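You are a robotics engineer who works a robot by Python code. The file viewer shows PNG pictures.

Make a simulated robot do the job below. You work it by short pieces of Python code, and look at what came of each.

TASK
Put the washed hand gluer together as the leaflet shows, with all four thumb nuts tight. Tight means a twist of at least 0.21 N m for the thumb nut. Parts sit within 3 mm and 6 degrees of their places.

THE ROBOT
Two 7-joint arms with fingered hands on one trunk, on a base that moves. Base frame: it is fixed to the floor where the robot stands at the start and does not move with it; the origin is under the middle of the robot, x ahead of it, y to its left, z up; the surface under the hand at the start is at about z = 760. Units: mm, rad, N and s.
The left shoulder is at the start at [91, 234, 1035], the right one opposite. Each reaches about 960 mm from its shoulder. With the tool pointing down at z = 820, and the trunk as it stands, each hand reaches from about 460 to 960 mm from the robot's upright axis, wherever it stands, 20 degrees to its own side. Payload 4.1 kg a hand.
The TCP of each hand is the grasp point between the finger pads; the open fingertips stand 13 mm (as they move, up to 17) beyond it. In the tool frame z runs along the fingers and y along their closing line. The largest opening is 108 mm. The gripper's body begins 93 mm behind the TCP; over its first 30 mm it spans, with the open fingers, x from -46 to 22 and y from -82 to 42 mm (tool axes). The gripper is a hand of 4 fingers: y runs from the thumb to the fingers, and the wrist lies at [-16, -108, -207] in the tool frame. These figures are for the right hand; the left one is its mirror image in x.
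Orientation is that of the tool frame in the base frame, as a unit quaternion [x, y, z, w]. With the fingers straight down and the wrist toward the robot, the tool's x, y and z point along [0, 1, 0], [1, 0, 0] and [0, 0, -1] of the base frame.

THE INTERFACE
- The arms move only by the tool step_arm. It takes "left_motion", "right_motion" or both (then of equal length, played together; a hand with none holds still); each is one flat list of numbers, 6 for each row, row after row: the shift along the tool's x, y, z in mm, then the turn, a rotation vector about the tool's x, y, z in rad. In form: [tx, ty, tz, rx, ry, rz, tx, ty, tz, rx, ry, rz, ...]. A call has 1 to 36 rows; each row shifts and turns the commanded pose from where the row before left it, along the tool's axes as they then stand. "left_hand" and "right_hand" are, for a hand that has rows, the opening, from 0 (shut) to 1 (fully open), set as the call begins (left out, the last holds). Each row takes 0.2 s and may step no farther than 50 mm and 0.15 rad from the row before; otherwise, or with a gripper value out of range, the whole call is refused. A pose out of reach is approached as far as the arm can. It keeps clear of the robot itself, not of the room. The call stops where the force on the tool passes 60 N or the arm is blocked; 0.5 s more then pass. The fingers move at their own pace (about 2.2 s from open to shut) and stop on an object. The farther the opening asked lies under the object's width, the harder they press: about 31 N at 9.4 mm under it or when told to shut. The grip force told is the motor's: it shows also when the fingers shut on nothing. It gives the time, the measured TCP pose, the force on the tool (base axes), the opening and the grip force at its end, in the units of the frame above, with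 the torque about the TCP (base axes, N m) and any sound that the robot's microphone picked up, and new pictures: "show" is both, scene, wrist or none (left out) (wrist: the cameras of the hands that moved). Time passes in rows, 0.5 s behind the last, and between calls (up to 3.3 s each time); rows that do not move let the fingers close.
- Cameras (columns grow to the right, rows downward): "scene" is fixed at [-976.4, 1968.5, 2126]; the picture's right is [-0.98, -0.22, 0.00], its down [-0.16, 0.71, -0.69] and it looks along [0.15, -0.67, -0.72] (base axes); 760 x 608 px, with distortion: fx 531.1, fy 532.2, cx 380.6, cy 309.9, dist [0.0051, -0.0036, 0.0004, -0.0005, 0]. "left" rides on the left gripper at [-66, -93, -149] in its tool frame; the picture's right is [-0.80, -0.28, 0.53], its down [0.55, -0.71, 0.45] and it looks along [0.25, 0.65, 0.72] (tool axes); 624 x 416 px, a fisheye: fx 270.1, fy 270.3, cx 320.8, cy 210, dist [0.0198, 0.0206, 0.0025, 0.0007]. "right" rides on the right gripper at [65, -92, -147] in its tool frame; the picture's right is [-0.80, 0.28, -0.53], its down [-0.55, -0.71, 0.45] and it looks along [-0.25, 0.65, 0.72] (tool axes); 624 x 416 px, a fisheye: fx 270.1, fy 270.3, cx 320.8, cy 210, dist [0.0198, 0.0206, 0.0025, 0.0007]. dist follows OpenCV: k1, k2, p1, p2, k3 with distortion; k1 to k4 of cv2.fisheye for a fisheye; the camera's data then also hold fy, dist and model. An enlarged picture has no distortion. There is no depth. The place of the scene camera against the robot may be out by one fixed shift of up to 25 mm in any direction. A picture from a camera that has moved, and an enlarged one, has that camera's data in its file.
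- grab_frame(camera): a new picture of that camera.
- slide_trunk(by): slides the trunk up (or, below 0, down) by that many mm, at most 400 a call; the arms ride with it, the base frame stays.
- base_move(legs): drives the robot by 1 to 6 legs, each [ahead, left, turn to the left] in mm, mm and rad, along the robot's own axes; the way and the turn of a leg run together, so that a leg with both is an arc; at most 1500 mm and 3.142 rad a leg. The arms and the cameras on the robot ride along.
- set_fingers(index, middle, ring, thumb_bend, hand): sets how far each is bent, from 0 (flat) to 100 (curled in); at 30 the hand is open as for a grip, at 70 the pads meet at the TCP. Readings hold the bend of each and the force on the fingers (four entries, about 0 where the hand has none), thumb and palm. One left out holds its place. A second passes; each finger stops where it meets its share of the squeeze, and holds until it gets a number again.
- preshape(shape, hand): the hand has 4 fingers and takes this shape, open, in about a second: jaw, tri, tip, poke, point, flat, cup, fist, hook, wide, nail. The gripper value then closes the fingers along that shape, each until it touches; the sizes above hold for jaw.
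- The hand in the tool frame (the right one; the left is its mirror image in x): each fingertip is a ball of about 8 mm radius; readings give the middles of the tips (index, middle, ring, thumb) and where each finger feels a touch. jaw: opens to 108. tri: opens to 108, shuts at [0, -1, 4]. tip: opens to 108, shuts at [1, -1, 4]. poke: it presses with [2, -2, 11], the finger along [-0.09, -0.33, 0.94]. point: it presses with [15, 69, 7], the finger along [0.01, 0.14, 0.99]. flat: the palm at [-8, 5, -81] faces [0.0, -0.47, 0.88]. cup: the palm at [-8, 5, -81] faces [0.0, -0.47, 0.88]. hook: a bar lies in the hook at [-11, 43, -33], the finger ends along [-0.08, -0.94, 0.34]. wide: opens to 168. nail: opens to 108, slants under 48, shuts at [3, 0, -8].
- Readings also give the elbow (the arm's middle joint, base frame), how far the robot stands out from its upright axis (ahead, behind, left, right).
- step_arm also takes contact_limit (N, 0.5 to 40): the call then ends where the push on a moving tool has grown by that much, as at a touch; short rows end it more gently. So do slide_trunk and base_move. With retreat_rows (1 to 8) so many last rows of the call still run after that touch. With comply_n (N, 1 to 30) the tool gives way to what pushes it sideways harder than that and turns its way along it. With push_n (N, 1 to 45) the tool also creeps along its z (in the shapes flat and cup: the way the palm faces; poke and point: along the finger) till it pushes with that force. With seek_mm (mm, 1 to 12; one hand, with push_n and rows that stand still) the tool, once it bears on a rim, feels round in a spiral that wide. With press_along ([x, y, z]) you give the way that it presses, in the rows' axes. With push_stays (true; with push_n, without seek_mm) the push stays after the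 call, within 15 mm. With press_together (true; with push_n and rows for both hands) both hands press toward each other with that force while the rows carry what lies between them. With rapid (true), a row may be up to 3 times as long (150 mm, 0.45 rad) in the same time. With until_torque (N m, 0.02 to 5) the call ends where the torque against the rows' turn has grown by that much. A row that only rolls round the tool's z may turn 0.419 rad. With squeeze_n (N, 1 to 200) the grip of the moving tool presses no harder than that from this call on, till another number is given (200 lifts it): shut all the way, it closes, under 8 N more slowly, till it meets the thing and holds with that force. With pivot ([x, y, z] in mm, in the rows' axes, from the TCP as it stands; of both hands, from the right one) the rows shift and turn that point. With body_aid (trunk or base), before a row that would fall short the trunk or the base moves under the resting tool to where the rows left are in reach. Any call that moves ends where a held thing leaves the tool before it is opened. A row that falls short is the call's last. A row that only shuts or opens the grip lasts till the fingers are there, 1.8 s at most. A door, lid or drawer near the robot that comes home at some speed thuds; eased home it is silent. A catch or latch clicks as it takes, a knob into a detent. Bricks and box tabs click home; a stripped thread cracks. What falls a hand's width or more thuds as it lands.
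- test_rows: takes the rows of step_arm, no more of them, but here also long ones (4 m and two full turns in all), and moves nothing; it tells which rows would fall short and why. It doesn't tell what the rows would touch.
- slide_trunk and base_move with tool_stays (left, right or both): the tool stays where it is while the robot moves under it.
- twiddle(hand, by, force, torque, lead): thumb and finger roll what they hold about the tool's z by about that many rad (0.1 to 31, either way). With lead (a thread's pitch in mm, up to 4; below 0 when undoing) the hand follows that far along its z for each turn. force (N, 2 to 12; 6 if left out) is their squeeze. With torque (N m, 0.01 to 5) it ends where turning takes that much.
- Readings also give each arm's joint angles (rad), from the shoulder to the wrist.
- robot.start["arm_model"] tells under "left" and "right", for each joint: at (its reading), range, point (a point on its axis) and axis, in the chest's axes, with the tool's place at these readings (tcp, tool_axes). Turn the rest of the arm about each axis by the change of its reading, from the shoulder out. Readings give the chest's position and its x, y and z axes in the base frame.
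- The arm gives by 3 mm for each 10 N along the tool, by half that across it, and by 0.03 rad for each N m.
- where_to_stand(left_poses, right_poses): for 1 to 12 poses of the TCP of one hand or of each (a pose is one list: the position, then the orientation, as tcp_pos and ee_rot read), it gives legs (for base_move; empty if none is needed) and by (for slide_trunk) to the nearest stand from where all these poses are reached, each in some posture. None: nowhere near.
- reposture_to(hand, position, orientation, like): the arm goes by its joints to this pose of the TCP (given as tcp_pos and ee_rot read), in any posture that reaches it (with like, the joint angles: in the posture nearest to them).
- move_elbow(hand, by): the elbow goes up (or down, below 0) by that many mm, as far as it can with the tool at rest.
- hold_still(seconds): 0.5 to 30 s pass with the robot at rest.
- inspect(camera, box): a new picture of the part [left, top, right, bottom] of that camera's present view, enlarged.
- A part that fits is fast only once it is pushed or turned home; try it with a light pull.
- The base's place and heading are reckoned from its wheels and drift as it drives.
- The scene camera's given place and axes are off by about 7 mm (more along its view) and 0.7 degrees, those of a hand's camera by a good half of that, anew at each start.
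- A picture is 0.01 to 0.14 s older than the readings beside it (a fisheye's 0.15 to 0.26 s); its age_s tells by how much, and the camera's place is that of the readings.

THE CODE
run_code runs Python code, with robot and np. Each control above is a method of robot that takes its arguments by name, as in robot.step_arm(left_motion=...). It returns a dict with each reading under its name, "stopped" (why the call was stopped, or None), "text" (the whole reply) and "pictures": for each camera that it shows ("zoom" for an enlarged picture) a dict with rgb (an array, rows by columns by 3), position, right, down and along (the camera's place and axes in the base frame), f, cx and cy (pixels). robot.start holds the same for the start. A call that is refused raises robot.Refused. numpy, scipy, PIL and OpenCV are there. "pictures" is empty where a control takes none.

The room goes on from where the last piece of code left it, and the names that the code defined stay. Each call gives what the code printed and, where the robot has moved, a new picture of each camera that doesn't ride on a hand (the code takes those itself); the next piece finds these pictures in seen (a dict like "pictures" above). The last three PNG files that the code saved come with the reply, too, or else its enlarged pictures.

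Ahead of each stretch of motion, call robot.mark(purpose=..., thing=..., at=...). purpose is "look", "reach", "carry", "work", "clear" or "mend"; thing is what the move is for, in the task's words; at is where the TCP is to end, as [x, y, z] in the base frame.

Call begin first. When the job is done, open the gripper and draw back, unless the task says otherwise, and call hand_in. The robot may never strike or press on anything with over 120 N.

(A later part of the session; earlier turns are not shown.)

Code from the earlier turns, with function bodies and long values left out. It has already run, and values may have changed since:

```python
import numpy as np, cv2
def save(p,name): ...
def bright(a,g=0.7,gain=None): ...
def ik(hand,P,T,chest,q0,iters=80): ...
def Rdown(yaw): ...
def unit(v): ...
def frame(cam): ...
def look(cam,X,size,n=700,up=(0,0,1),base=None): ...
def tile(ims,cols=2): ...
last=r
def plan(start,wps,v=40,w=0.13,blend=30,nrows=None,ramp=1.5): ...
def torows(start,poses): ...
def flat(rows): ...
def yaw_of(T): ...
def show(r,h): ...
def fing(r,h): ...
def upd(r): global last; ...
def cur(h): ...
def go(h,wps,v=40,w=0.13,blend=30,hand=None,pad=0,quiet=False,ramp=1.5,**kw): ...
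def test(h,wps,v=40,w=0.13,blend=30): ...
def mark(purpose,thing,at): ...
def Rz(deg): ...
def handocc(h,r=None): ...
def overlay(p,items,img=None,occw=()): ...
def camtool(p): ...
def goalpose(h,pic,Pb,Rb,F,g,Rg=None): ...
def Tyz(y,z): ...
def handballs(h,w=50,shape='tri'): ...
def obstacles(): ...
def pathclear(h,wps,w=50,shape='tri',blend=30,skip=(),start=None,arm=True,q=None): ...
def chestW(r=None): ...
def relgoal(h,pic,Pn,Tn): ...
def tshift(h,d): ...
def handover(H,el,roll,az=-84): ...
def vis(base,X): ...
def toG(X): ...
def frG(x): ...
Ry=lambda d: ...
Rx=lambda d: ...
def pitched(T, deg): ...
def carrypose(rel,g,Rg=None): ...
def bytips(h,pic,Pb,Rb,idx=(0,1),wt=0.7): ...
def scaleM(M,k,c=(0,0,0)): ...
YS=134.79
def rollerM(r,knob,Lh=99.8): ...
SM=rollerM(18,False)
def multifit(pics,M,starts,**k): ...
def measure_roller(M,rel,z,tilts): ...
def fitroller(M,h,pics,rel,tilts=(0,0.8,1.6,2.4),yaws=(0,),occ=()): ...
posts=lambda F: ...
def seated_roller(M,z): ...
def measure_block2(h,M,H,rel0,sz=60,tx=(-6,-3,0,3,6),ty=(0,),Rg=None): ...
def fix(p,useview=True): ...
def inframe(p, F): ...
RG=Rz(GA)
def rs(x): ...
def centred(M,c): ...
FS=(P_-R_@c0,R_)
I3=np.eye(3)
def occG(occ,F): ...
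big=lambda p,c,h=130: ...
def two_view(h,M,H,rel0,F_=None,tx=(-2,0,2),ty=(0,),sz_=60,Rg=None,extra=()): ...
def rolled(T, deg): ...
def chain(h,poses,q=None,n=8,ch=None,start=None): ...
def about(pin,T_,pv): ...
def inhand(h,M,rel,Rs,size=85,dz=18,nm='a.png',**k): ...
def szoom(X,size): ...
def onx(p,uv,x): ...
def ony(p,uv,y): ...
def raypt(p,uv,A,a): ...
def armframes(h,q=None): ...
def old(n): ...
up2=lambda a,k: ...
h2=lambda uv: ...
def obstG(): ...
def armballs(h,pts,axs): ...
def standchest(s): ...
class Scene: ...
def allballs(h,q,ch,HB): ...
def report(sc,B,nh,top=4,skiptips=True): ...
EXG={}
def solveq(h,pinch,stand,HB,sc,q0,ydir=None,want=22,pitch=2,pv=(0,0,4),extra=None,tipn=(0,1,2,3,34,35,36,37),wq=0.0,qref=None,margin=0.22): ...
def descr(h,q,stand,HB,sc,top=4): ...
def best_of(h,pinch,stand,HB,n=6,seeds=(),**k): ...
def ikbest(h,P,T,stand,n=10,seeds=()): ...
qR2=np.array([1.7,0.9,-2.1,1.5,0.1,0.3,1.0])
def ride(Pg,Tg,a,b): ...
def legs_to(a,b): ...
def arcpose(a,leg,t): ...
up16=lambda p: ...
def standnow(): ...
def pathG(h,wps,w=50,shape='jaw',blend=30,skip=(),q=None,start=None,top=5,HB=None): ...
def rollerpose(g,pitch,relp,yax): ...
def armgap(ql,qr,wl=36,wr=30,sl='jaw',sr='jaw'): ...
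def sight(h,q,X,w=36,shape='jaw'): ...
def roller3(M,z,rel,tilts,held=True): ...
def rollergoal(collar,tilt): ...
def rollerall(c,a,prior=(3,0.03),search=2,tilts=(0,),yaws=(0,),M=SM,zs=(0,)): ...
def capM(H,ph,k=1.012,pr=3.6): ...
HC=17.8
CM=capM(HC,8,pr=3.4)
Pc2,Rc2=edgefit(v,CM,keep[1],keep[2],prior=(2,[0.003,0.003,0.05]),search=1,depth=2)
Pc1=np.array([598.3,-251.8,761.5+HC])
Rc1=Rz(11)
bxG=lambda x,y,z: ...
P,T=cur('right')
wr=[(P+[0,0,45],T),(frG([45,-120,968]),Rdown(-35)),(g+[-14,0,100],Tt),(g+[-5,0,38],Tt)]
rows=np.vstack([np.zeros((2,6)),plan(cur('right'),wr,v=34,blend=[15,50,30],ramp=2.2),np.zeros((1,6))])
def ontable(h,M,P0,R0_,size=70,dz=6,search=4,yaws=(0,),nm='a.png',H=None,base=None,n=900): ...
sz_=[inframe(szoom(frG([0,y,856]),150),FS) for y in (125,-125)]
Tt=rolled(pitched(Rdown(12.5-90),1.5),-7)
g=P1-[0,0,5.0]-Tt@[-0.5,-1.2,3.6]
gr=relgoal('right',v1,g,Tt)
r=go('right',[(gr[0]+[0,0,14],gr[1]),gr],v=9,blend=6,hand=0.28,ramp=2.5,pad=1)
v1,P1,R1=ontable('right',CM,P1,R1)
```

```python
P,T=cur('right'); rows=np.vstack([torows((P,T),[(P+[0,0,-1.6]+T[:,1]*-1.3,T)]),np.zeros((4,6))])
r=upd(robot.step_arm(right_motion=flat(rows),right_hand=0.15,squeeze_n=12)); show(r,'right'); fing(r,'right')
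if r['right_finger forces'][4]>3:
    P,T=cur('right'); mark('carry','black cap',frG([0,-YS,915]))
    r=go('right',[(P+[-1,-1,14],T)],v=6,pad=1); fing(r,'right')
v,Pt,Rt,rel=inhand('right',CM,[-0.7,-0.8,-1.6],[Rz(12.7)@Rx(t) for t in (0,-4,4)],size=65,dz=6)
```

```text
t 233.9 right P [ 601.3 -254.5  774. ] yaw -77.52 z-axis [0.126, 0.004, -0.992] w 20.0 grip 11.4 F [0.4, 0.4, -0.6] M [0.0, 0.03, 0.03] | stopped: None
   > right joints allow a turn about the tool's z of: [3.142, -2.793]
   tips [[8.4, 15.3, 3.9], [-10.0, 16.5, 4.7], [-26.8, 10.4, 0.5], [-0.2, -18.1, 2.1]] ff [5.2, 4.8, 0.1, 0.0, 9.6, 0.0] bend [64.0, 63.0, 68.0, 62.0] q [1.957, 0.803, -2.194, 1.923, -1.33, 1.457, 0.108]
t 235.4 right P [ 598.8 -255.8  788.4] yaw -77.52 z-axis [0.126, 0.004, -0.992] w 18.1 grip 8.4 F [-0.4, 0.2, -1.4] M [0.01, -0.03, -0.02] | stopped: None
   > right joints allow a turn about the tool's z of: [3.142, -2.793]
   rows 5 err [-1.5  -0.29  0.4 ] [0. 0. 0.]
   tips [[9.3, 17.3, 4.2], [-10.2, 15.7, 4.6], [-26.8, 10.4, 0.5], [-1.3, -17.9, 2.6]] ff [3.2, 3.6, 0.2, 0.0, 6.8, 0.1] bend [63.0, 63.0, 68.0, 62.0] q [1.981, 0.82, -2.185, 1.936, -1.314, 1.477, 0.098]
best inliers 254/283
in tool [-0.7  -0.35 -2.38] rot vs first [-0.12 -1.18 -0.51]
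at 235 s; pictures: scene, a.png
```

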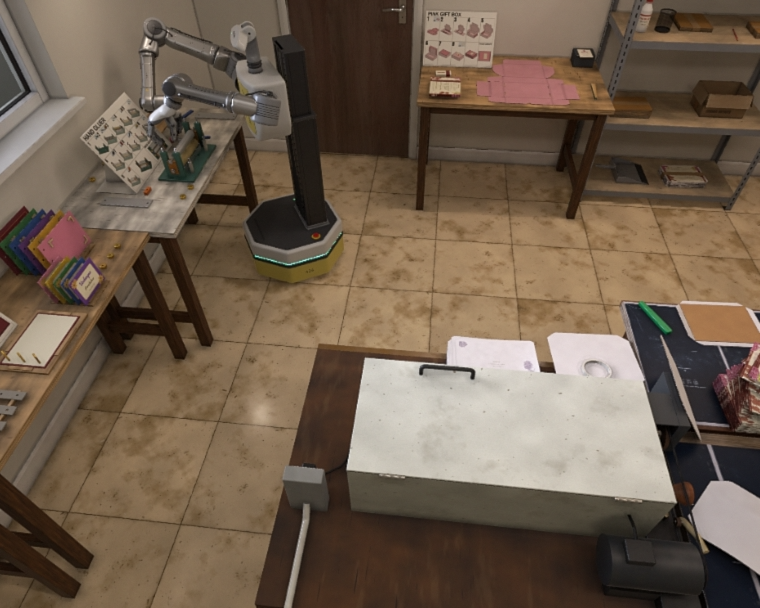

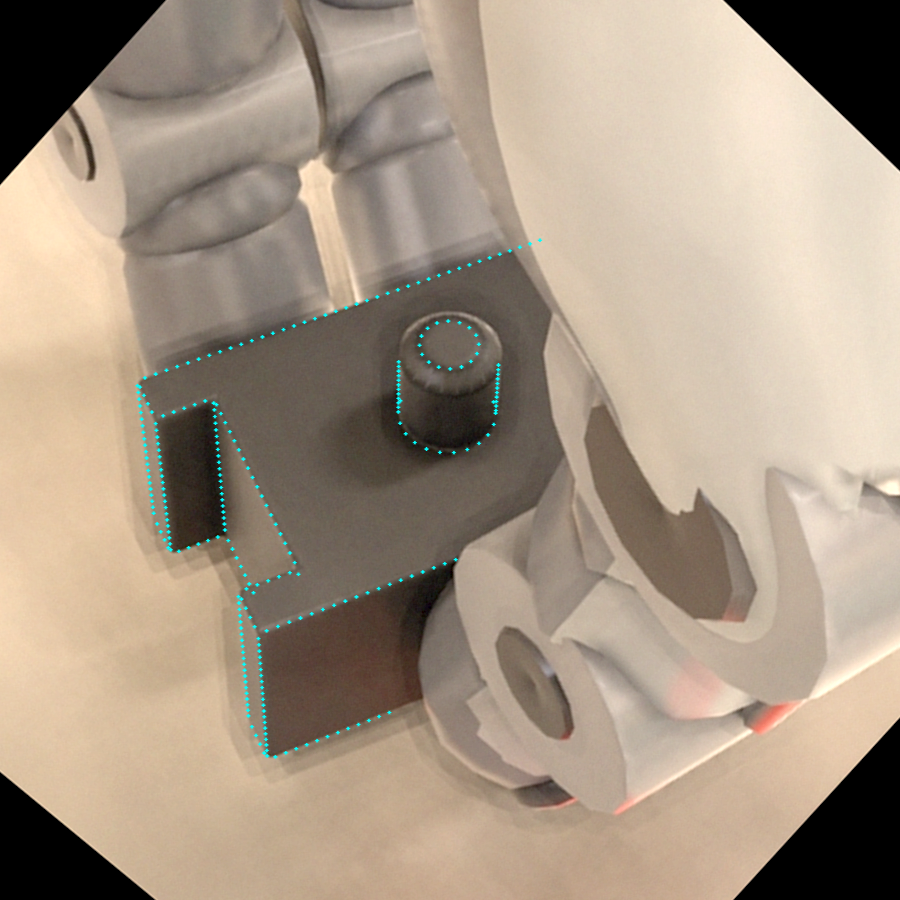

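```python
r=upd(robot.set_fingers(ring=60,hand='right')); show(r,'right'); fing(r,'right')
v,Pt,Rt,rel=inhand('right',CM,rel[0],[Rz(12.7)@Rx(t) for t in (0,-4,4)],size=65,dz=6)
```

```text
t 236.3 right P [ 598.8 -255.8  788.2] yaw -77.52 z-axis [0.126, 0.004, -0.992] w 20.8 grip 7.0 F [0.2, -0.9, -0.5] M [0.02, 0.0, -0.02] | stopped: None
   tips [[9.8, 16.4, 3.0], [-10.2, 15.7, 4.6], [-27.7, 20.4, -0.2], [-1.3, -17.9, 2.6]] ff [3.5, 3.4, 0.1, 0.0, 6.7, 0.0] bend [63.0, 63.0, 61.0, 62.0] q [1.981, 0.82, -2.185, 1.936, -1.314, 1.477, 0.098]
best inliers 245/283
in tool [-0.48 -0.32 -2.6 ] rot vs first [ 0.91 -0.21 -0.59]
at 236 s; pictures: scene, a.png
```

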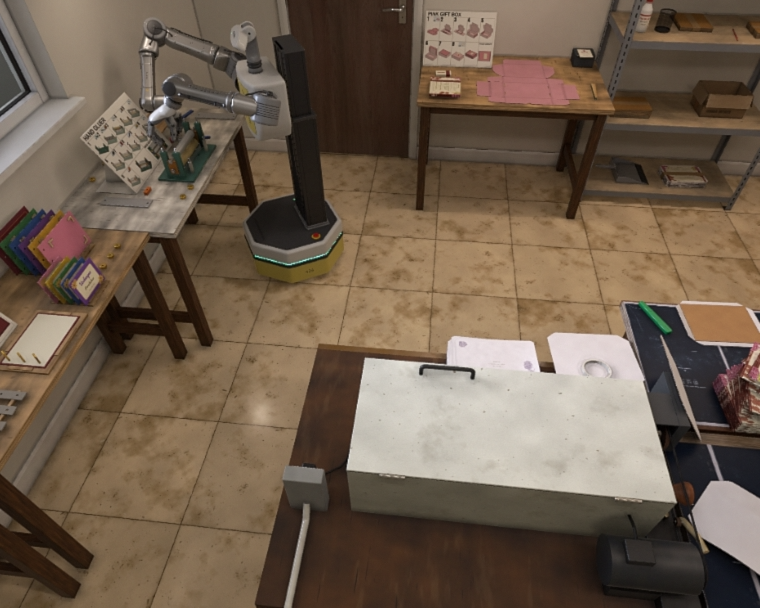

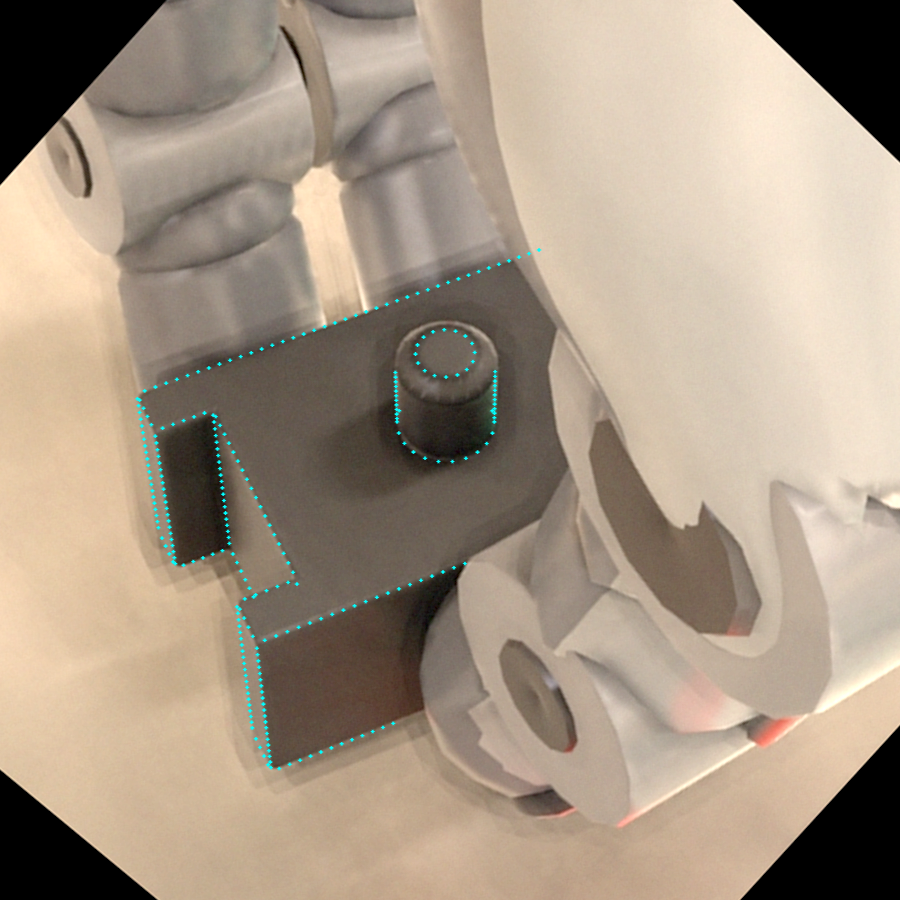

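```python
gA=carrypose(rel,[0,-YS,901.5+HC]); P,T=cur('right'); print(yaw_of(gA[1]),gA[1][:,2])
wr=[(frG([125,-236,880]),T),(frG([35,-180,952]),gA[1]),(gA[0]+[0,0,30],gA[1]),gA]
pathG('right',wr,w=21,blend=[40,25,14])
mark('carry','black cap',gA[0])
r=go('right',wr,v=24,blend=[40,25,14],pad=1,ramp=3); fing(r,'right')
if not r['stopped']: vb,Pb,Rb,F=two_view('right',CM,HC,rel[0],tx=(-3,0,3))
```

```text
-83.55150098139865 [ 0.12 -0.03 -0.99]
clearance [(7.9, 'stud-1-1', 20, [1, -135, 923]), (10.1, 'post-1-1', 20, [1, -135, 917]), (10.2, 'table', 20, [155, -237, 784]), (11.6, 'spring1', 31, [155, -237, 784]), (13.9, 'post+1-1', 0, [1, -135, 917])] margin 0.26 err 0.0 [ 2.18  0.59 -1.9   1.9  -0.86  1.68  0.36]
t 239.9 right P [ 436.3 -172.2  921.7] yaw -83.56 z-axis [0.12, -0.027, -0.992] w 20.8 grip 6.6 F [-0.8, -0.2, -0.8] M [0.02, 0.01, 0.04] | stopped: None
   > right joints allow a turn about the tool's z of: [2.793, -3.316]
   rows 17 err [ 1.46 -0.8   0.38] [-2.3  4.8 -0.3]
   tips [[9.8, 16.4, 3.0], [-10.2, 15.7, 4.6], [-27.7, 20.4, -0.2], [-1.3, -17.9, 2.6]] ff [3.4, 3.4, 0.0, 0.0, 6.8, 0.1] bend [63.0, 63.0, 61.0, 62.0] q [2.251, 0.583, -1.97, 1.913, -0.819, 1.62, 0.314]
best inliers 231/254
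frame shift [ 1.31 -1.67 -1.56] sd [0.05 0.25 0.38] turn deg [-0.26  0.22 -0.07] sd [0.12 0.04 0.1 ] inl 285/668
hand view in G [  -1.15 -132.13  920.47] foot [  -1.19 -132.03  902.67] rotvec deg [ 0.34  0.15 -0.08]
best inliers 276/496
two views in G [  -1.46 -133.3   918.81] foot [  -1.54 -133.32  901.01] rotvec deg [-0.07  0.24  0.21]
in tool [-0.94  0.93 -0.86]
at 240 s; pictures: scene, a.png
```

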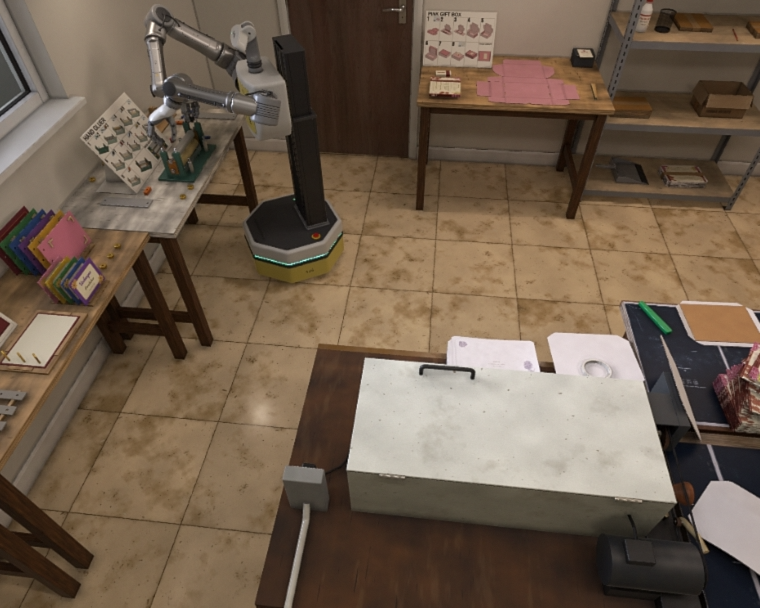

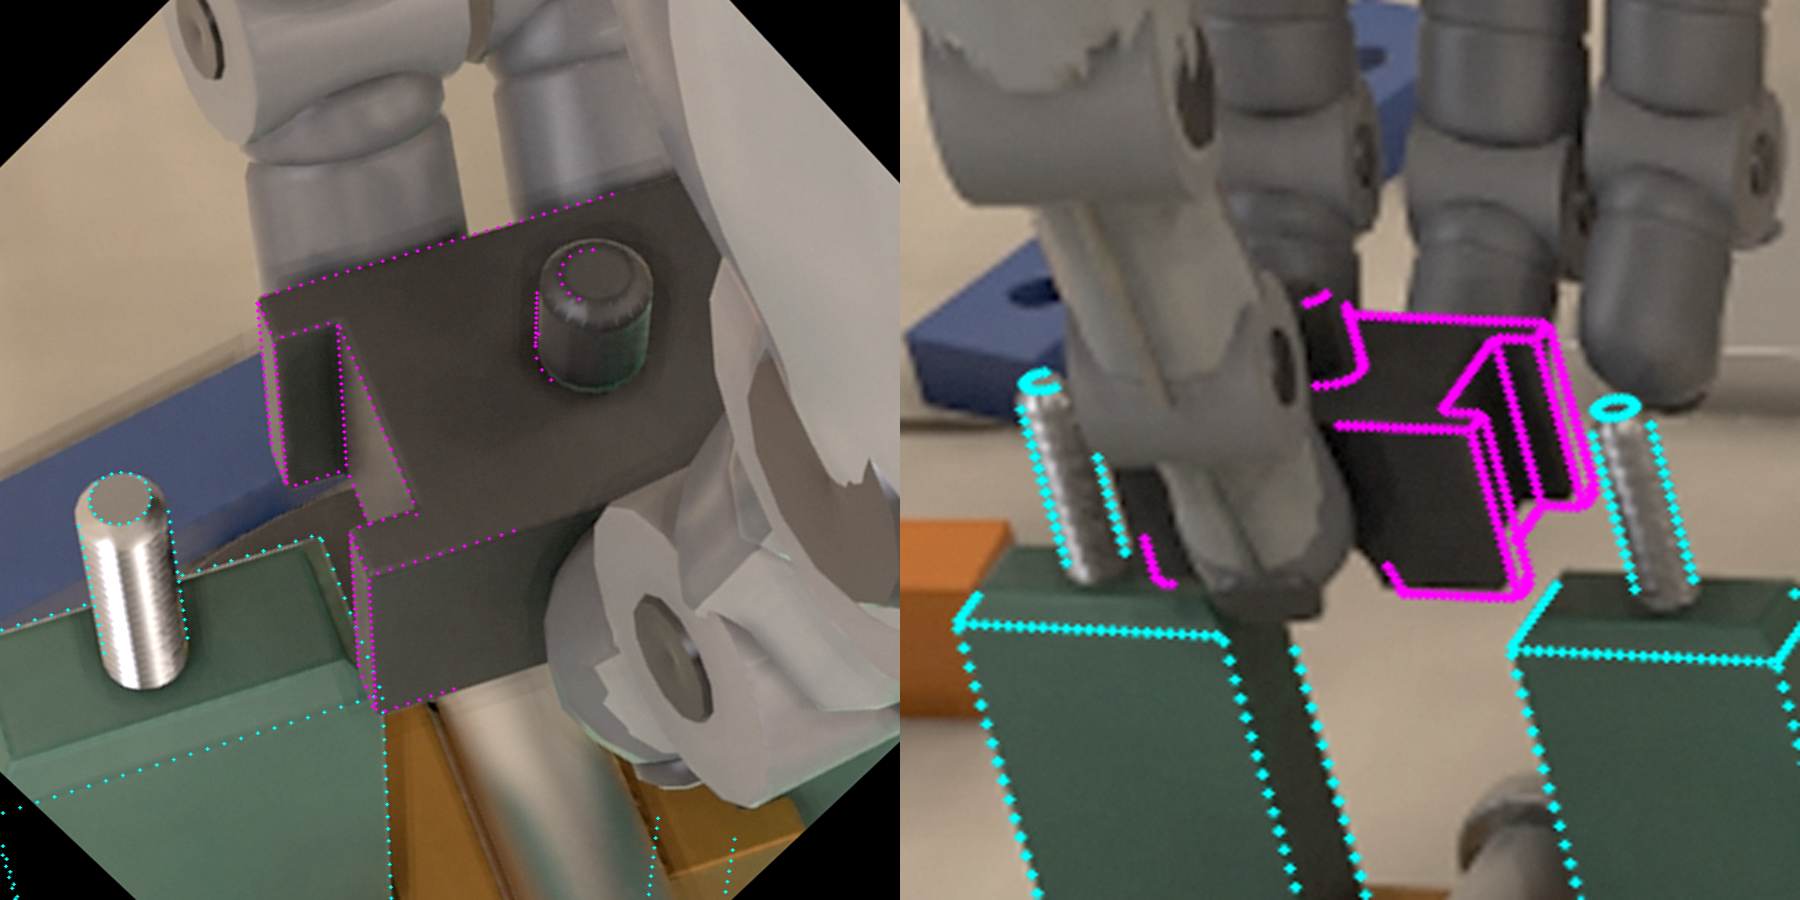

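```python
g1=goalpose('right',vb,Pb,Rb,F,[-0.2,-YS-0.2,897.2+HC])
r=go('right',[g1],v=2.5,pad=1,contact_limit=4)
vb,Pb,Rb,F=two_view('right',CM,HC,rel[0],tx=(-3,0,3))
```

```text
t 241.1 right P [ 439.2 -173.3  917.6] yaw -83.68 z-axis [0.129, -0.025, -0.991] w 20.8 grip 6.8 F [-0.2, 0.7, -1.4] M [0.0, 0.0, 0.01] | stopped: None
   > right joints allow a turn about the tool's z of: [2.793, -3.316]
   rows 5 err [ 1.47  0.46 -0.29] [ 1.  -5.9  2. ]
best inliers 231/269
frame shift [ 2.33 -2.54  0.76] sd [0.05 0.25 0.39] turn deg [-0.19 -0.01  0.08] sd [0.11 0.04 0.09] inl 293/652
hand view in G [   1.03 -133.78  915.99] foot [   1.07 -133.7   898.19] rotvec deg [ 0.23 -0.11 -0.29]
best inliers 298/486
two views in G [   1.17 -133.31  916.65] foot [   1.21 -133.2   898.85] rotvec deg [ 0.34 -0.14 -0.29]
in tool [-0.19 -0.65 -3.22]
at 241 s; pictures: scene, a.png
```

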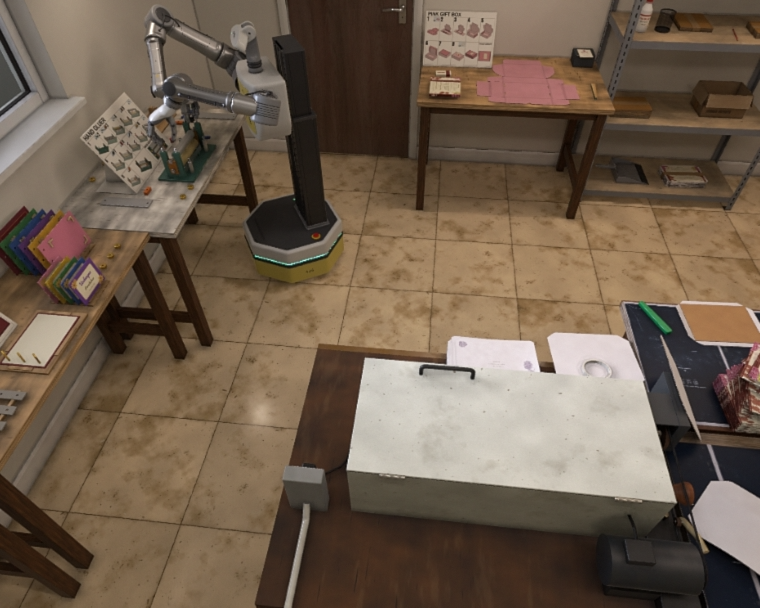

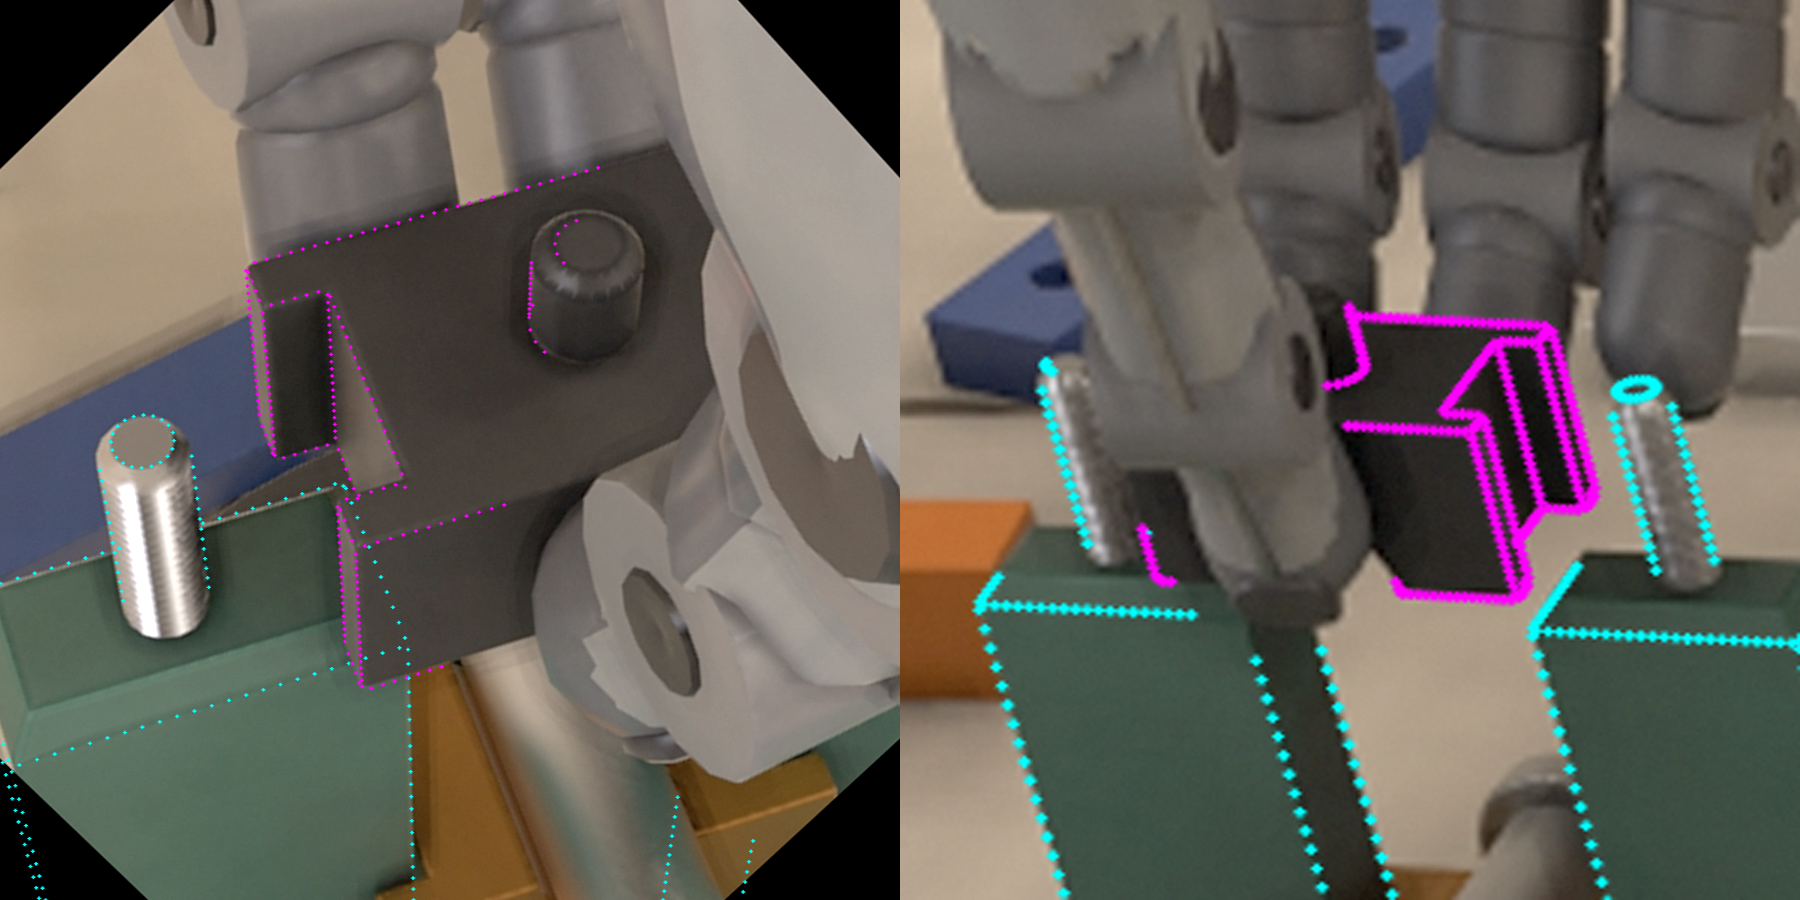

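```python
g1=goalpose('right',vb,Pb,Rb,F,[0.4,-YS+0.3,897.0+HC]); g2=goalpose('right',vb,Pb,Rb,F,[0.4,-YS+0.3,887+HC]); g3=goalpose('right',vb,Pb,Rb,F,[0.4,-YS+0.3,856.5+HC])
mark('carry','black cap',g3[0])
r=go('right',[g1,g2,g3],v=3.5,blend=0.7,contact_limit=4.5); fing(r,'right'); print(r['right_touch'])
vb,Pb,Rb,F=two_view('right',CM,HC,rel[0],tx=(-4,0,4),ty=(-3,0,3))
```

```text
t 244.4 right P [ 437.6 -173.8  882.2] yaw -83.57 z-axis [0.129, -0.027, -0.991] w 20.8 grip 6.5 F [-0.7, 0.0, -0.3] M [-0.03, 0.01, 0.0] | stopped: stopped in row 14 (right hand): the force on the tool changed by as much as was asked; the commanded pose now lies on the row's line, as far along as the tool got
   > right joints allow a turn about the tool's z of: [2.618, -2.269]
   > stopped in row 14 (right hand): the force on the tool changed by as much as was asked; the commanded pose now lies on the row's line, as far along as the tool got
   rows 14 err [-1.    0.87  6.94] [ 4.  -1.9 -3.2]
   tips [[9.8, 16.4, 3.0], [-9.4, 16.8, 4.2], [-27.1, 21.1, 0.3], [-1.3, -17.9, 2.6]] ff [3.7, 3.6, 0.1, 0.0, 6.2, 0.0] bend [63.0, 63.0, 60.0, 62.0] q [2.201, 0.541, -2.004, 1.93, -0.864, 1.548, 0.353]
[[9.2, 10.9, 3.5], [-8.2, 12.7, 6.7], None, [-1.5, -11.9, 3.7]]
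best inliers 139/270
frame shift [ 1.45 -1.35  0.58] sd [0.04 0.21 0.35] turn deg [ 0.17  0.3  -0.19] sd [0.17 0.05 0.11] inl 291/594
hand view in G [   0.26 -135.29  879.32] foot [   0.27 -135.18  861.52] rotvec deg [ 0.35 -0.01 -0.12]
best inliers 121/216
two views in G [   0.51 -135.26  880.13] foot [   0.53 -135.29  862.33] rotvec deg [-0.08 -0.07  1.05]
in tool [-0.25 -0.37 -3.66]
at 244 s; pictures: scene, a.png
```

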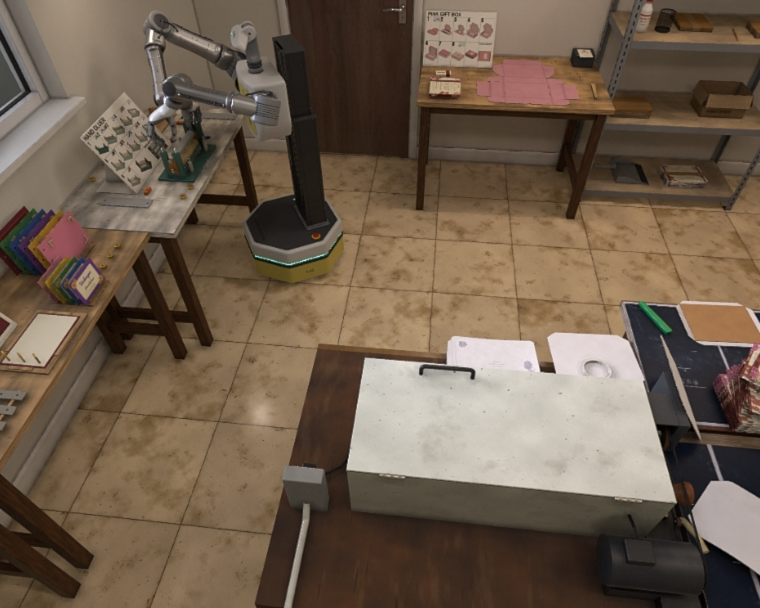

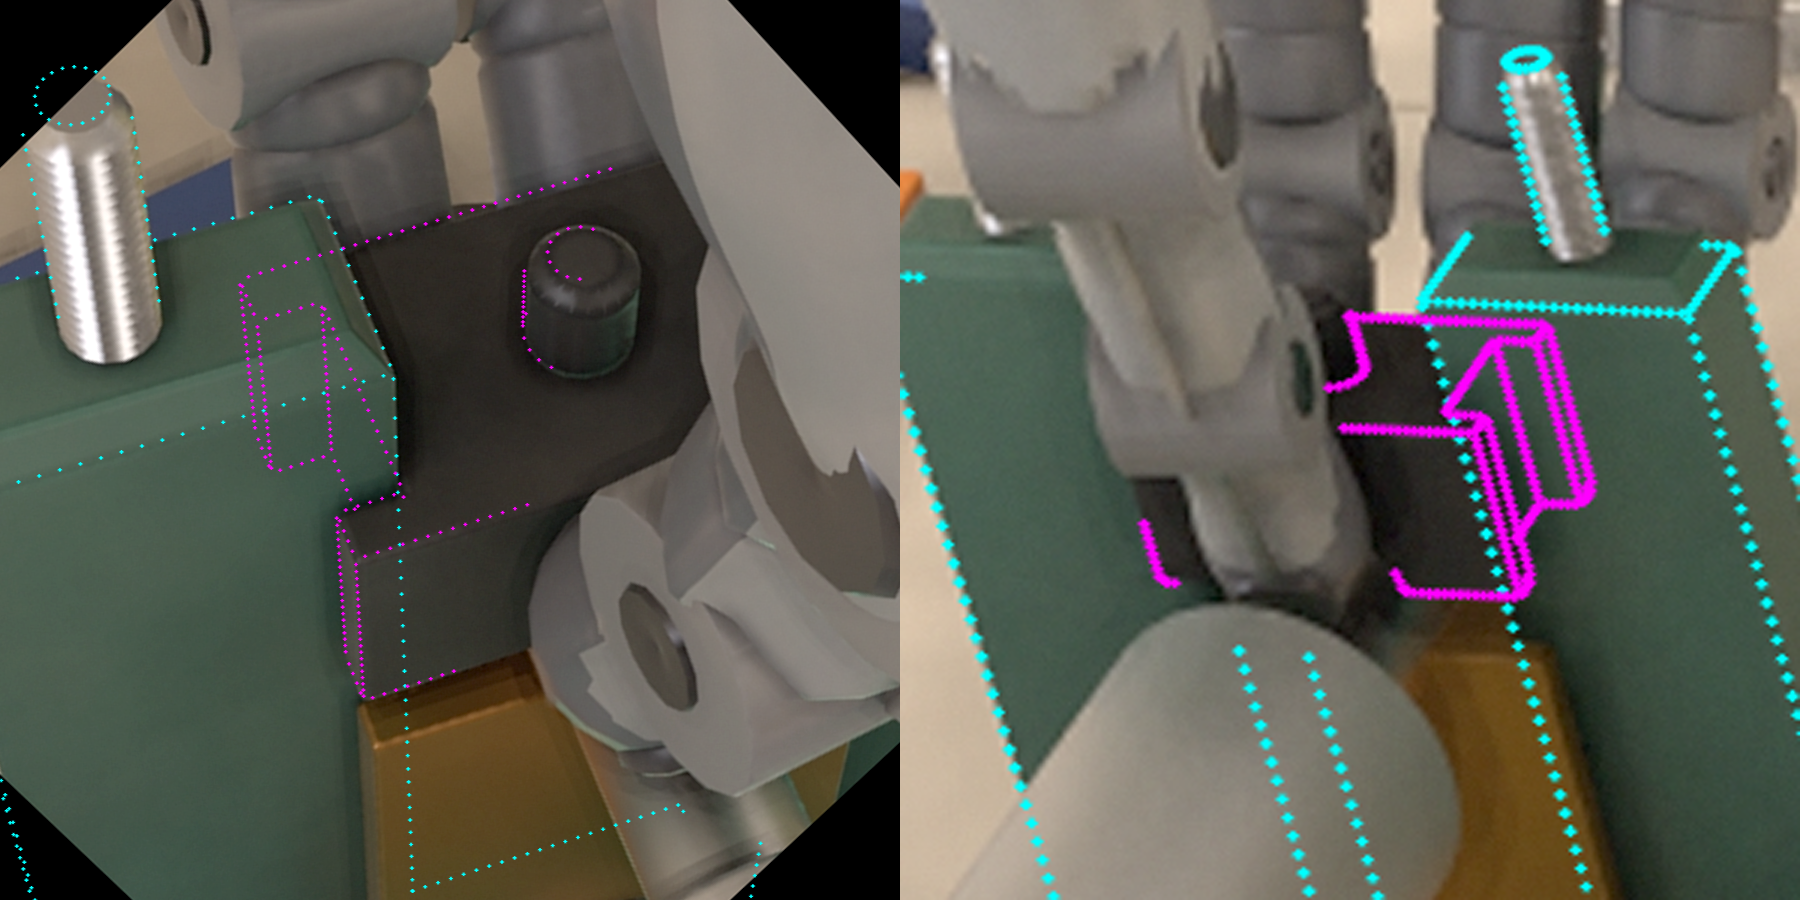

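```python
_hb0=handballs
def handballs(h,w=50,shape='tri'):
    B=_hb0(h,w,shape); s=1 if h=='right' else -1; i=len(B)-4; B[i]=[s*67,-98,-154,22]
    if shape=='jaw': B[20:22,2]-=[4.5,2]
    return B
ST=standnow(); print(ST); sc=Scene(); cap2G=toG(Pc2); print(cap2G)
HB=handballs('right',46,'tip'); sols={}
for yd in (66,76,86):
    o=best_of('right',[cap2G[0],cap2G[1],767.5],ST,HB,n=5,seeds=[qR2,np.array([0.9,0.8,-0.7,1.7,0.9,-1.2,0.1]),np.array([1.8,0.6,-1.5,1.7,-1.6,0.8,-2.6])],ydir=yd,want=18); sols[yd]=o
    print(yd)
    for q,c in o[:5]: print('   %.0f'%c,descr('right',q,ST,HB,sc))
```

```text
[-373.18 -263.19   29.96    2.47]
[ 380.72 -124.9   773.11]
66
   140 q [1.27, 1.17, -1.47, 1.86, 0.93, -0.71, 0.59] yawG 67 lean 13 pitch 3 P [379.0, -125.0, 771.0] wrist [304.0, -221.0, 971.0] elbow [189.0, -537.0, 1040.0] [(4.2, 'wall', 25), (11.2, 'leaflet', 57), (20.4, 'rail1', 40), (29.2, 'foot', 37)]
   140 q [1.28, 1.17, -1.48, 1.86, 0.92, -0.71, 0.6] yawG 67 lean 13 pitch 3 P [379.0, -125.0, 771.0] wrist [304.0, -221.0, 971.0] elbow [189.0, -536.0, 1043.0] [(4.2, 'wall', 25), (11.2, 'leaflet', 57), (20.4, 'rail1', 40), (29.2, 'foot', 37)]
   140 q [0.96, 1.06, -0.99, 1.85, 0.92, -0.97, 0.37] yawG 67 lean 13 pitch 3 P [379.0, -125.0, 771.0] wrist [304.0, -221.0, 971.0] elbow [180.0, -540.0, 952.0] [(4.2, 'wall', 25), (11.2, 'leaflet', 57), (20.4, 'rail1', 40), (29.2, 'foot', 37)]
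   141 q [0.93, 1.04, -0.96, 1.86, 0.89, -1.0, 0.36] yawG 67 lean 14 pitch 3 P [379.0, -125.0, 771.0] wrist [300.0, -220.0, 970.0] elbow [178.0, -539.0, 943.0] [(4.9, 'wall', 25), (10.2, 'leaflet', 57), (20.4, 'rail1', 40), (28.9, 'foot', 37)]
   144 q [0.91, 1.03, -0.92, 1.87, 0.86, -1.03, 0.35] yawG 67 lean 15 pitch 3 P [378.0, -126.0, 771.0] wrist [297.0, -220.0, 969.0] elbow [176.0, -538.0, 933.0] [(5.8, 'wall', 25), (9.2, 'leaflet', 57), (20.3, 'rail1', 40), (28.5, 'foot', 37)]
76
   7 q [0.76, 0.85, -0.42, 1.58, -2.21, 1.16, 2.74] yawG 76 lean 24 pitch 2 P [379.0, -125.0, 771.0] wrist [284.0, -221.0, 962.0] elbow [159.0, -515.0, 870.0] [(15.0, 'wall', 25), (18.5, 'rail1', 40), (22.9, 'leaflet', 57), (31.5, 'cradle', 37)]
   7 q [1.07, 1.13, -1.23, 1.91, 0.76, -0.83, 0.36] yawG 76 lean 24 pitch 2 P [379.0, -125.0, 771.0] wrist [282.0, -220.0, 962.0] elbow [183.0, -547.0, 988.0] [(15.4, 'wall', 25), (18.4, 'rail1', 40), (22.7, 'leaflet', 57), (31.5, 'cradle', 37)]
   8 q [1.06, 1.13, -1.22, 1.91, 0.75, -0.84, 0.36] yawG 76 lean 25 pitch 2 P [379.0, -125.0, 771.0] wrist [281.0, -220.0, 961.0] elbow [183.0, -547.0, 985.0] [(15.6, 'wall', 25), (18.4, 'rail1', 40), (22.6, 'leaflet', 57), (31.4, 'cradle', 37)]
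   9 q [1.84, 1.04, -2.19, 1.57, -1.9, 0.27, -2.78] yawG 76 lean 25 pitch 2 P [379.0, -125.0, 771.0] wrist [279.0, -220.0, 961.0] elbow [181.0, -453.0, 1175.0] [(15.9, 'wall', 25), (18.3, 'rail1', 40), (22.2, 'leaflet', 55), (31.4, 'cradle', 37)]
   41 q [1.84, 1.04, -2.34, 1.52, -1.0, 0.11, 2.68] yawG 76 lean 19 pitch 2 P [379.0, -125.0, 771.0] wrist [302.0, -225.0, 969.0] elbow [181.0, -458.0, 1173.0] [(11.1, 'wall', 25), (18.2, 'rail1', 40), (26.9, 'leaflet', 57), (31.6, 'cradle', 37)]
86
   5 q [0.82, 0.99, -0.76, 1.86, 0.98, -1.01, -0.14] yawG 86 lean 22 pitch 2 P [379.0, -125.0, 771.0] wrist [307.0, -235.0, 965.0] elbow [166.0, -542.0, 906.0] [(15.1, 'rail1', 40), (17.9, 'wall', 25), (30.0, 'leaflet', 'arm2'), (30.5, 'cradle', 37)]
   5 q [0.82, 0.99, -0.76, 1.86, 0.98, -1.01, -0.14] yawG 86 lean 22 pitch 2 P [379.0, -125.0, 771.0] wrist [307.0, -235.0, 965.0] elbow [166.0, -542.0, 906.0] [(15.1, 'rail1', 40), (17.9, 'wall', 25), (30.0, 'leaflet', 'arm2'), (30.5, 'cradle', 37)]
   5 q [0.74, 0.87, -0.43, 1.55, -2.08, 1.09, 2.51] yawG 86 lean 27 pitch 2 P [379.0, -125.0, 771.0] wrist [293.0, -233.0, 960.0] elbow [157.0, -523.0, 870.0] [(15.0, 'rail1', 40), (21.2, 'wall', 25), (30.4, 'cradle', 37), (31.2, 'prop', 49)]
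   6 q [1.77, 1.09, -2.06, 1.64, -2.18, 0.3, -2.78] yawG 86 lean 34 pitch 2 P [378.0, -125.0, 771.0] wrist [269.0, -231.0, 948.0] elbow [184.0, -475.0, 1159.0] [(14.9, 'rail1', 40), (21.3, 'prop', 49), (25.3, 'prop2', 49), (27.1, 'wall', 25)]
   6 q [1.77, 1.09, -2.06, 1.64, -2.18, 0.3, -2.78] yawG 86 lean 34 pitch 2 P [378.0, -125.0, 771.0] wrist [269.0, -231.0, 948.0] elbow [184.0, -475.0, 1159.0] [(14.9, 'rail1', 40), (21.3, 'prop', 49), (25.3, 'prop2', 49), (27.1, 'wall', 25)]
at 244 s; pictures: none, as the robot has not moved
```

```python
def chG(): c,C=chestW(); return (toG(c),RG.T@C)
def jointpath(h,qa,qb,HB,n=25,other=None):
    best={}; Ps_=[]; g=999
    for t in np.linspace(0,1,n):
        q=qa+(qb-qa)*t; P,T,B,pts=allballs(h,q,chG(),HB); Ps_.append(P)
        for d,nm,j in report(Scene(),B,len(HB),5):
            if nm not in best or d<best[nm][0]: best[nm]=(d,nm,j,round(t,2))
        if other is not None: g=min(g,armgap(other,q)[0] if h=='right' else armgap(q,other)[0])
    Ps_=np.array(Ps_); u=unit(Ps_[-1]-Ps_[0]); dev=np.linalg.norm(np.cross(Ps_-Ps_[0],u),axis=1).max()
    print('joint path',sorted(best.values(),key=lambda t:t[0])[:4],'dev %.0f sink %.0f'%(dev,min(Ps_[0,2],Ps_[-1,2])-Ps_[:,2].min()),'other arm',g); print(np.round(Ps_[::4]).astype(int).tolist())
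qnow=np.array(last['right_joint angles']); qLn=np.array(last['left_joint angles']); P,T=cur('right'); TG=RG.T@T
qF3=sols[76][1][0]; Tc2=rolled(pitched(Rdown(78),2),25)
for A in ([0,-135,960],[20,-200,990]):
    qa=ik('right',np.array(A,float),TG,chG(),qnow)[0]
    for Bp in ([300,-270,860],[260,-300,900],[200,-300,950]):
        qb,e1,e2,m=ik('right',np.array(Bp,float),Tc2,chG(),qF3); print(A,Bp,np.round(qa,2),np.round(qb,2),round(m,2)); jointpath('right',qa,qb,handballs('right',46,'jaw'),other=qLn)
```

```text
[0, -135, 960] [300, -270, 860] [ 2.26  0.64 -1.89  1.88 -0.8   1.74  0.31] [ 0.94  1.64 -1.04  2.35  0.95 -0.77  0.31] 0.16
joint path [(-11.1, 'leaflet', 27, np.float64(0.88)), (1.5, 'prop', 0, np.float64(0.83)), (12.4, 'stud-1-1', 0, np.float64(0.08)), (28.8, 'post-1-1', 0, np.float64(0.08))] dev 211 sink 0 other arm 189
[[0, -135, 960], [-84, -81, 951], [-87, -13, 1011], [11, 25, 1060], [157, -5, 1042], [271, -110, 959], [300, -270, 860]]
[0, -135, 960] [260, -300, 900] [ 2.26  0.64 -1.89  1.88 -0.8   1.74  0.31] [ 0.89  1.81 -0.92  2.49  1.07 -0.75  0.31] 0.03
joint path [(-8.4, 'leaflet', 10, np.float64(0.88)), (17.9, 'stud-1-1', 0, np.float64(0.08)), (32.7, 'post-1-1', 0, np.float64(0.08)), (45.1, 'stud+1-1', 0, np.float64(0.0))] dev 201 sink 0 other arm 189
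[[0, -135, 960], [-88, -88, 961], [-90, -30, 1032], [8, -4, 1088], [146, -41, 1073], [246, -147, 994], [260, -300, 900]]
[0, -135, 960] [200, -300, 950] [ 2.26  0.64 -1.89  1.88 -0.8   1.74  0.31] [ 0.74  1.95 -0.57  2.49  1.25 -0.79  0.36] 0.02
joint path [(25.3, 'stud-1-1', 0, np.float64(0.08)), (39.2, 'post-1-1', 0, np.float64(0.08)), (40.3, 'leaflet', 0, np.float64(0.88)), (45.1, 'stud+1-1', 0, np.float64(0.0))] dev 238 sink 8 other arm 189
[[0, -135, 960], [-95, -83, 979], [-85, -30, 1078], [32, -22, 1150], [173, -78, 1142], [260, -186, 1067], [258, -324, 977]]
[20, -200, 990] [300, -270, 860] [ 2.3   0.84 -1.89  2.02 -0.84  1.8   0.28] [ 0.94  1.64 -1.04  2.35  0.95 -0.77  0.31] 0.16
joint path [(-10.3, 'leaflet', 10, np.float64(0.83)), (10.9, 'prop', 0, np.float64(0.83)), (43.8, 'stud-1-1', 30, np.float64(0.08)), (51.7, 'rail1', 0, np.float64(1.0))] dev 221 sink 0 other arm 238
[[20, -200, 990], [-67, -135, 970], [-80, -59, 1023], [8, -9, 1070], [151, -25, 1053], [267, -118, 967], [300, -270, 860]]
[20, -200, 990] [260, -300, 900] [ 2.3   0.84 -1.89  2.02 -0.84  1.8   0.28] [ 0.89  1.81 -0.92  2.49  1.07 -0.75  0.31] 0.03
joint path [(-1.7, 'leaflet', 20, np.float64(0.88)), (47.1, 'stud-1-1', 30, np.float64(0.08)), (61.4, 'stud+1-1', 30, np.float64(0.04)), (63.2, 'prop', 0, np.float64(0.83))] dev 203 sink 0 other arm 247
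[[20, -200, 990], [-72, -143, 978], [-86, -75, 1041], [1, -37, 1096], [137, -60, 1082], [241, -154, 1000], [260, -300, 900]]
[20, -200, 990] [200, -300, 950] [ 2.3   0.84 -1.89  2.02 -0.84  1.8   0.28] [ 0.74  1.95 -0.57  2.49  1.25 -0.79  0.36] 0.02
joint path [(47.5, 'leaflet', 0, np.float64(0.88)), (53.1, 'stud-1-1', 30, np.float64(0.08)), (64.3, 'stud+1-1', 30, np.float64(0.04)), (73.0, 'post-1-1', 30, np.float64(0.08))] dev 231 sink 1 other arm 248
[[20, -200, 990], [-79, -139, 994], [-83, -76, 1083], [20, -54, 1154], [159, -94, 1148], [253, -191, 1072], [258, -324, 977]]
at 244 s; pictures: none, as the robot has not moved
```

```python
import inspect as _i
import types
names=[k for k,v in globals().items() if isinstance(v,types.FunctionType)]
ok=[]
for k in names:
    try: s=_i.getsource(globals()[k]); ok.append((k,len(s)))
    except Exception: pass
print(ok)
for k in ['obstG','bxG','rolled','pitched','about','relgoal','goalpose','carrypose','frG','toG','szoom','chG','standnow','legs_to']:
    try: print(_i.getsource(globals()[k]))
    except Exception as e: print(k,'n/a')
```

```text
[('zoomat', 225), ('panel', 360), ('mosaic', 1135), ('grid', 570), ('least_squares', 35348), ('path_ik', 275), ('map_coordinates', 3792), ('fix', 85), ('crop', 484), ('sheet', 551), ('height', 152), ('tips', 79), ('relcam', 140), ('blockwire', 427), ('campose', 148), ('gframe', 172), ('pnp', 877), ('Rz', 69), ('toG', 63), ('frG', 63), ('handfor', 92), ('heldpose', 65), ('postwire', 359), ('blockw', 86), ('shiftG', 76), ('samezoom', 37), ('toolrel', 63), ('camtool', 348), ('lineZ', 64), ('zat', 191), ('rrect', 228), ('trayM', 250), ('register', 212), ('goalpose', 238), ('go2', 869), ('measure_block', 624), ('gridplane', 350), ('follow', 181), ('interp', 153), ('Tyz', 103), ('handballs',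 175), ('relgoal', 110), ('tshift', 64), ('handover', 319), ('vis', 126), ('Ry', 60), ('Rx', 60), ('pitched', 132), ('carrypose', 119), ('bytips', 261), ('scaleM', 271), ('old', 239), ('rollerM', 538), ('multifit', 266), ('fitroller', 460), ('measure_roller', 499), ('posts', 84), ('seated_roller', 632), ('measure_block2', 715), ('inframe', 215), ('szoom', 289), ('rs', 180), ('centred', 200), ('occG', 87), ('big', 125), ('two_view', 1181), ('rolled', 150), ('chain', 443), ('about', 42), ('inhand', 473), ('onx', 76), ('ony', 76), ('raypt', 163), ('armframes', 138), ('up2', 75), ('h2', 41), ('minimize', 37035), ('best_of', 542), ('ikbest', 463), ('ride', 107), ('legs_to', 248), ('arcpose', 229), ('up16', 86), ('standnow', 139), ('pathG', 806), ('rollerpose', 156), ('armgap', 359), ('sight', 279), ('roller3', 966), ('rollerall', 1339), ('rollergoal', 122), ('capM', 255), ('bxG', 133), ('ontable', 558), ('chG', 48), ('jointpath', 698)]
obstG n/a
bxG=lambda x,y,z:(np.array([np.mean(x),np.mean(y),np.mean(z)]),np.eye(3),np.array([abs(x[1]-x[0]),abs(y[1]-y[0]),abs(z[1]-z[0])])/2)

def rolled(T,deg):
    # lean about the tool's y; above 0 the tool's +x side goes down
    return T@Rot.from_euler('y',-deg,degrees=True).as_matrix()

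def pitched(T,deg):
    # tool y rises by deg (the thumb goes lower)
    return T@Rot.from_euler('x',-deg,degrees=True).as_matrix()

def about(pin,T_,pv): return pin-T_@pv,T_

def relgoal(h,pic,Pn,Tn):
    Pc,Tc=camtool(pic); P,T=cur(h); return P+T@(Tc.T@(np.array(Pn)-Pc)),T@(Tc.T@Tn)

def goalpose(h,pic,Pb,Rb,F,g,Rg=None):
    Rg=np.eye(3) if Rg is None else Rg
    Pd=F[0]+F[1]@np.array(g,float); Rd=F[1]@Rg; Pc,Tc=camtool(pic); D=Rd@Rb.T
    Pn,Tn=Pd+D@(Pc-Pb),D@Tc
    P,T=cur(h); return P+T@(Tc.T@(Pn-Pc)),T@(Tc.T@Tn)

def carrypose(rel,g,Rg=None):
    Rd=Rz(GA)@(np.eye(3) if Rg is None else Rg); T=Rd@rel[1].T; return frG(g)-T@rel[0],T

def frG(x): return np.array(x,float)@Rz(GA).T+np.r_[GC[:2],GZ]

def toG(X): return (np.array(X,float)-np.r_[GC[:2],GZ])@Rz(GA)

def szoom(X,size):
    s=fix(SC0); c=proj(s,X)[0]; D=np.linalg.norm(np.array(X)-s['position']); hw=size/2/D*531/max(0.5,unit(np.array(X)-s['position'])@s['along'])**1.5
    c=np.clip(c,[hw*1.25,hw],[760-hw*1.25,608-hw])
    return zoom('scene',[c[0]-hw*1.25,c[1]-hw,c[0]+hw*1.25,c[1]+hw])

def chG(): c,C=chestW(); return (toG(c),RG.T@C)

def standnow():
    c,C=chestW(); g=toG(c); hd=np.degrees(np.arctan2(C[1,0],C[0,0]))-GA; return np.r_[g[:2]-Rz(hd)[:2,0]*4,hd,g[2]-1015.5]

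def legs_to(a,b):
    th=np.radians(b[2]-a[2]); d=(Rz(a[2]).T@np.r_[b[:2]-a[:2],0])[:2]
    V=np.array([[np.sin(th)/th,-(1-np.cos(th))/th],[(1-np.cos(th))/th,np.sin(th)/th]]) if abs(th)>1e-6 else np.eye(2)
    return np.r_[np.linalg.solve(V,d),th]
at 244 s; pictures: none, as the robot has not moved
```

```python
print(EXG); print(last['text'][:2500])
s=frame('scene'); save(s,'a.png')
z=szoom(frG([0,-135,870]),160); save(z,'b.png')
r_=frame('right'); save(bright(r_),'c.png')
```

```text
{'spring1': (array([ 154.  , -186.7 ,  766.25]), array([[1., 0., 0.],
       [0., 1., 0.],
       [0., 0., 1.]]), array([8.  , 8.7 , 9.25])), 'steel': (array([  0.  ,   0.  , 856.75]), array([[1., 0., 0.],
       [0., 1., 0.],
       [0., 0., 1.]]), array([ 15.  , 100.  ,  16.75]))}
t: 244.4
left_tcp_pos: [286.5, 250.6, 1058.7]
left_ee_rot: [0.488, 0.873, 0.001, 0.003]
left_wrist_force: [0.5, -1.2, 0.1]
left_moment: [-0.01, -0.01, -0.01]
left_width: 36.1
left_finger_force: 0.0
left_shape: jaw
left_bend: [57.0, 57.0, 57.0, 56.0]
left_finger forces: [0.0, 0.1, 0.1, 0.0, 0.0, 0.0]
left_fingertips: [[-8.6, 23.9, 4.1], [9.7, 25.2, 3.8], [27.4, 24.3, -0.3], [2.8, -24.5, 2.7]]
left_joint angles: [2.292, 1.766, -1.89, 1.916, -1.389, 1.185, -2.644]
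left_elbow: [-145.9, 212.4, 1205.5]
right_tcp_pos: [439.2, -173.5, 882.2]
right_ee_rot: [0.996, 0.059, 0.064, 0.017]
right_wrist_force: [-0.7, 0.0, -0.3]
right_moment: [-0.03, 0.01, 0.0]
right_width: 20.8
right_finger_force: 6.5
right_shape: fingers
right_bend: [63.0, 63.0, 60.0, 62.0]
right_finger forces: [3.7, 3.6, 0.1, 0.0, 6.2, 0.0]
right_fingertips: [[9.8, 16.4, 3.0], [-9.4, 16.8, 4.2], [-27.1, 21.1, 0.3], [-1.3, -17.9, 2.6]]
right_touch: [[9.2, 10.9, 3.5], [-8.2, 12.7, 6.7], -, [-1.5, -11.9, 3.7]]
right_joint angles: [2.201, 0.541, -2.004, 1.93, -0.864, 1.548, 0.353]
right_elbow: [541.2, -287.9, 1275.4]
right joints allow a turn about the tool's z of: [2.618, -2.269]
trunk travel left (down, up): [-529.0, 411.0]
robot x, y, heading: [80.4, -343.6, 0.636]
stands out: [583.0, 289.0, 661.0, 306.0]
chest position: [82.1, -337.2, 1022.5]
chest axes: [[0.806, 0.5919, -0.0032], [-0.5919, 0.806, -0.0019], [0.0015, 0.0034, 1.0]]
stopped in row 14 (right hand): the force on the tool changed by as much as was asked; the commanded pose now lies on the row's line, as far along as the tool got
at 244 s; pictures: a.png, b.png, c.png
```

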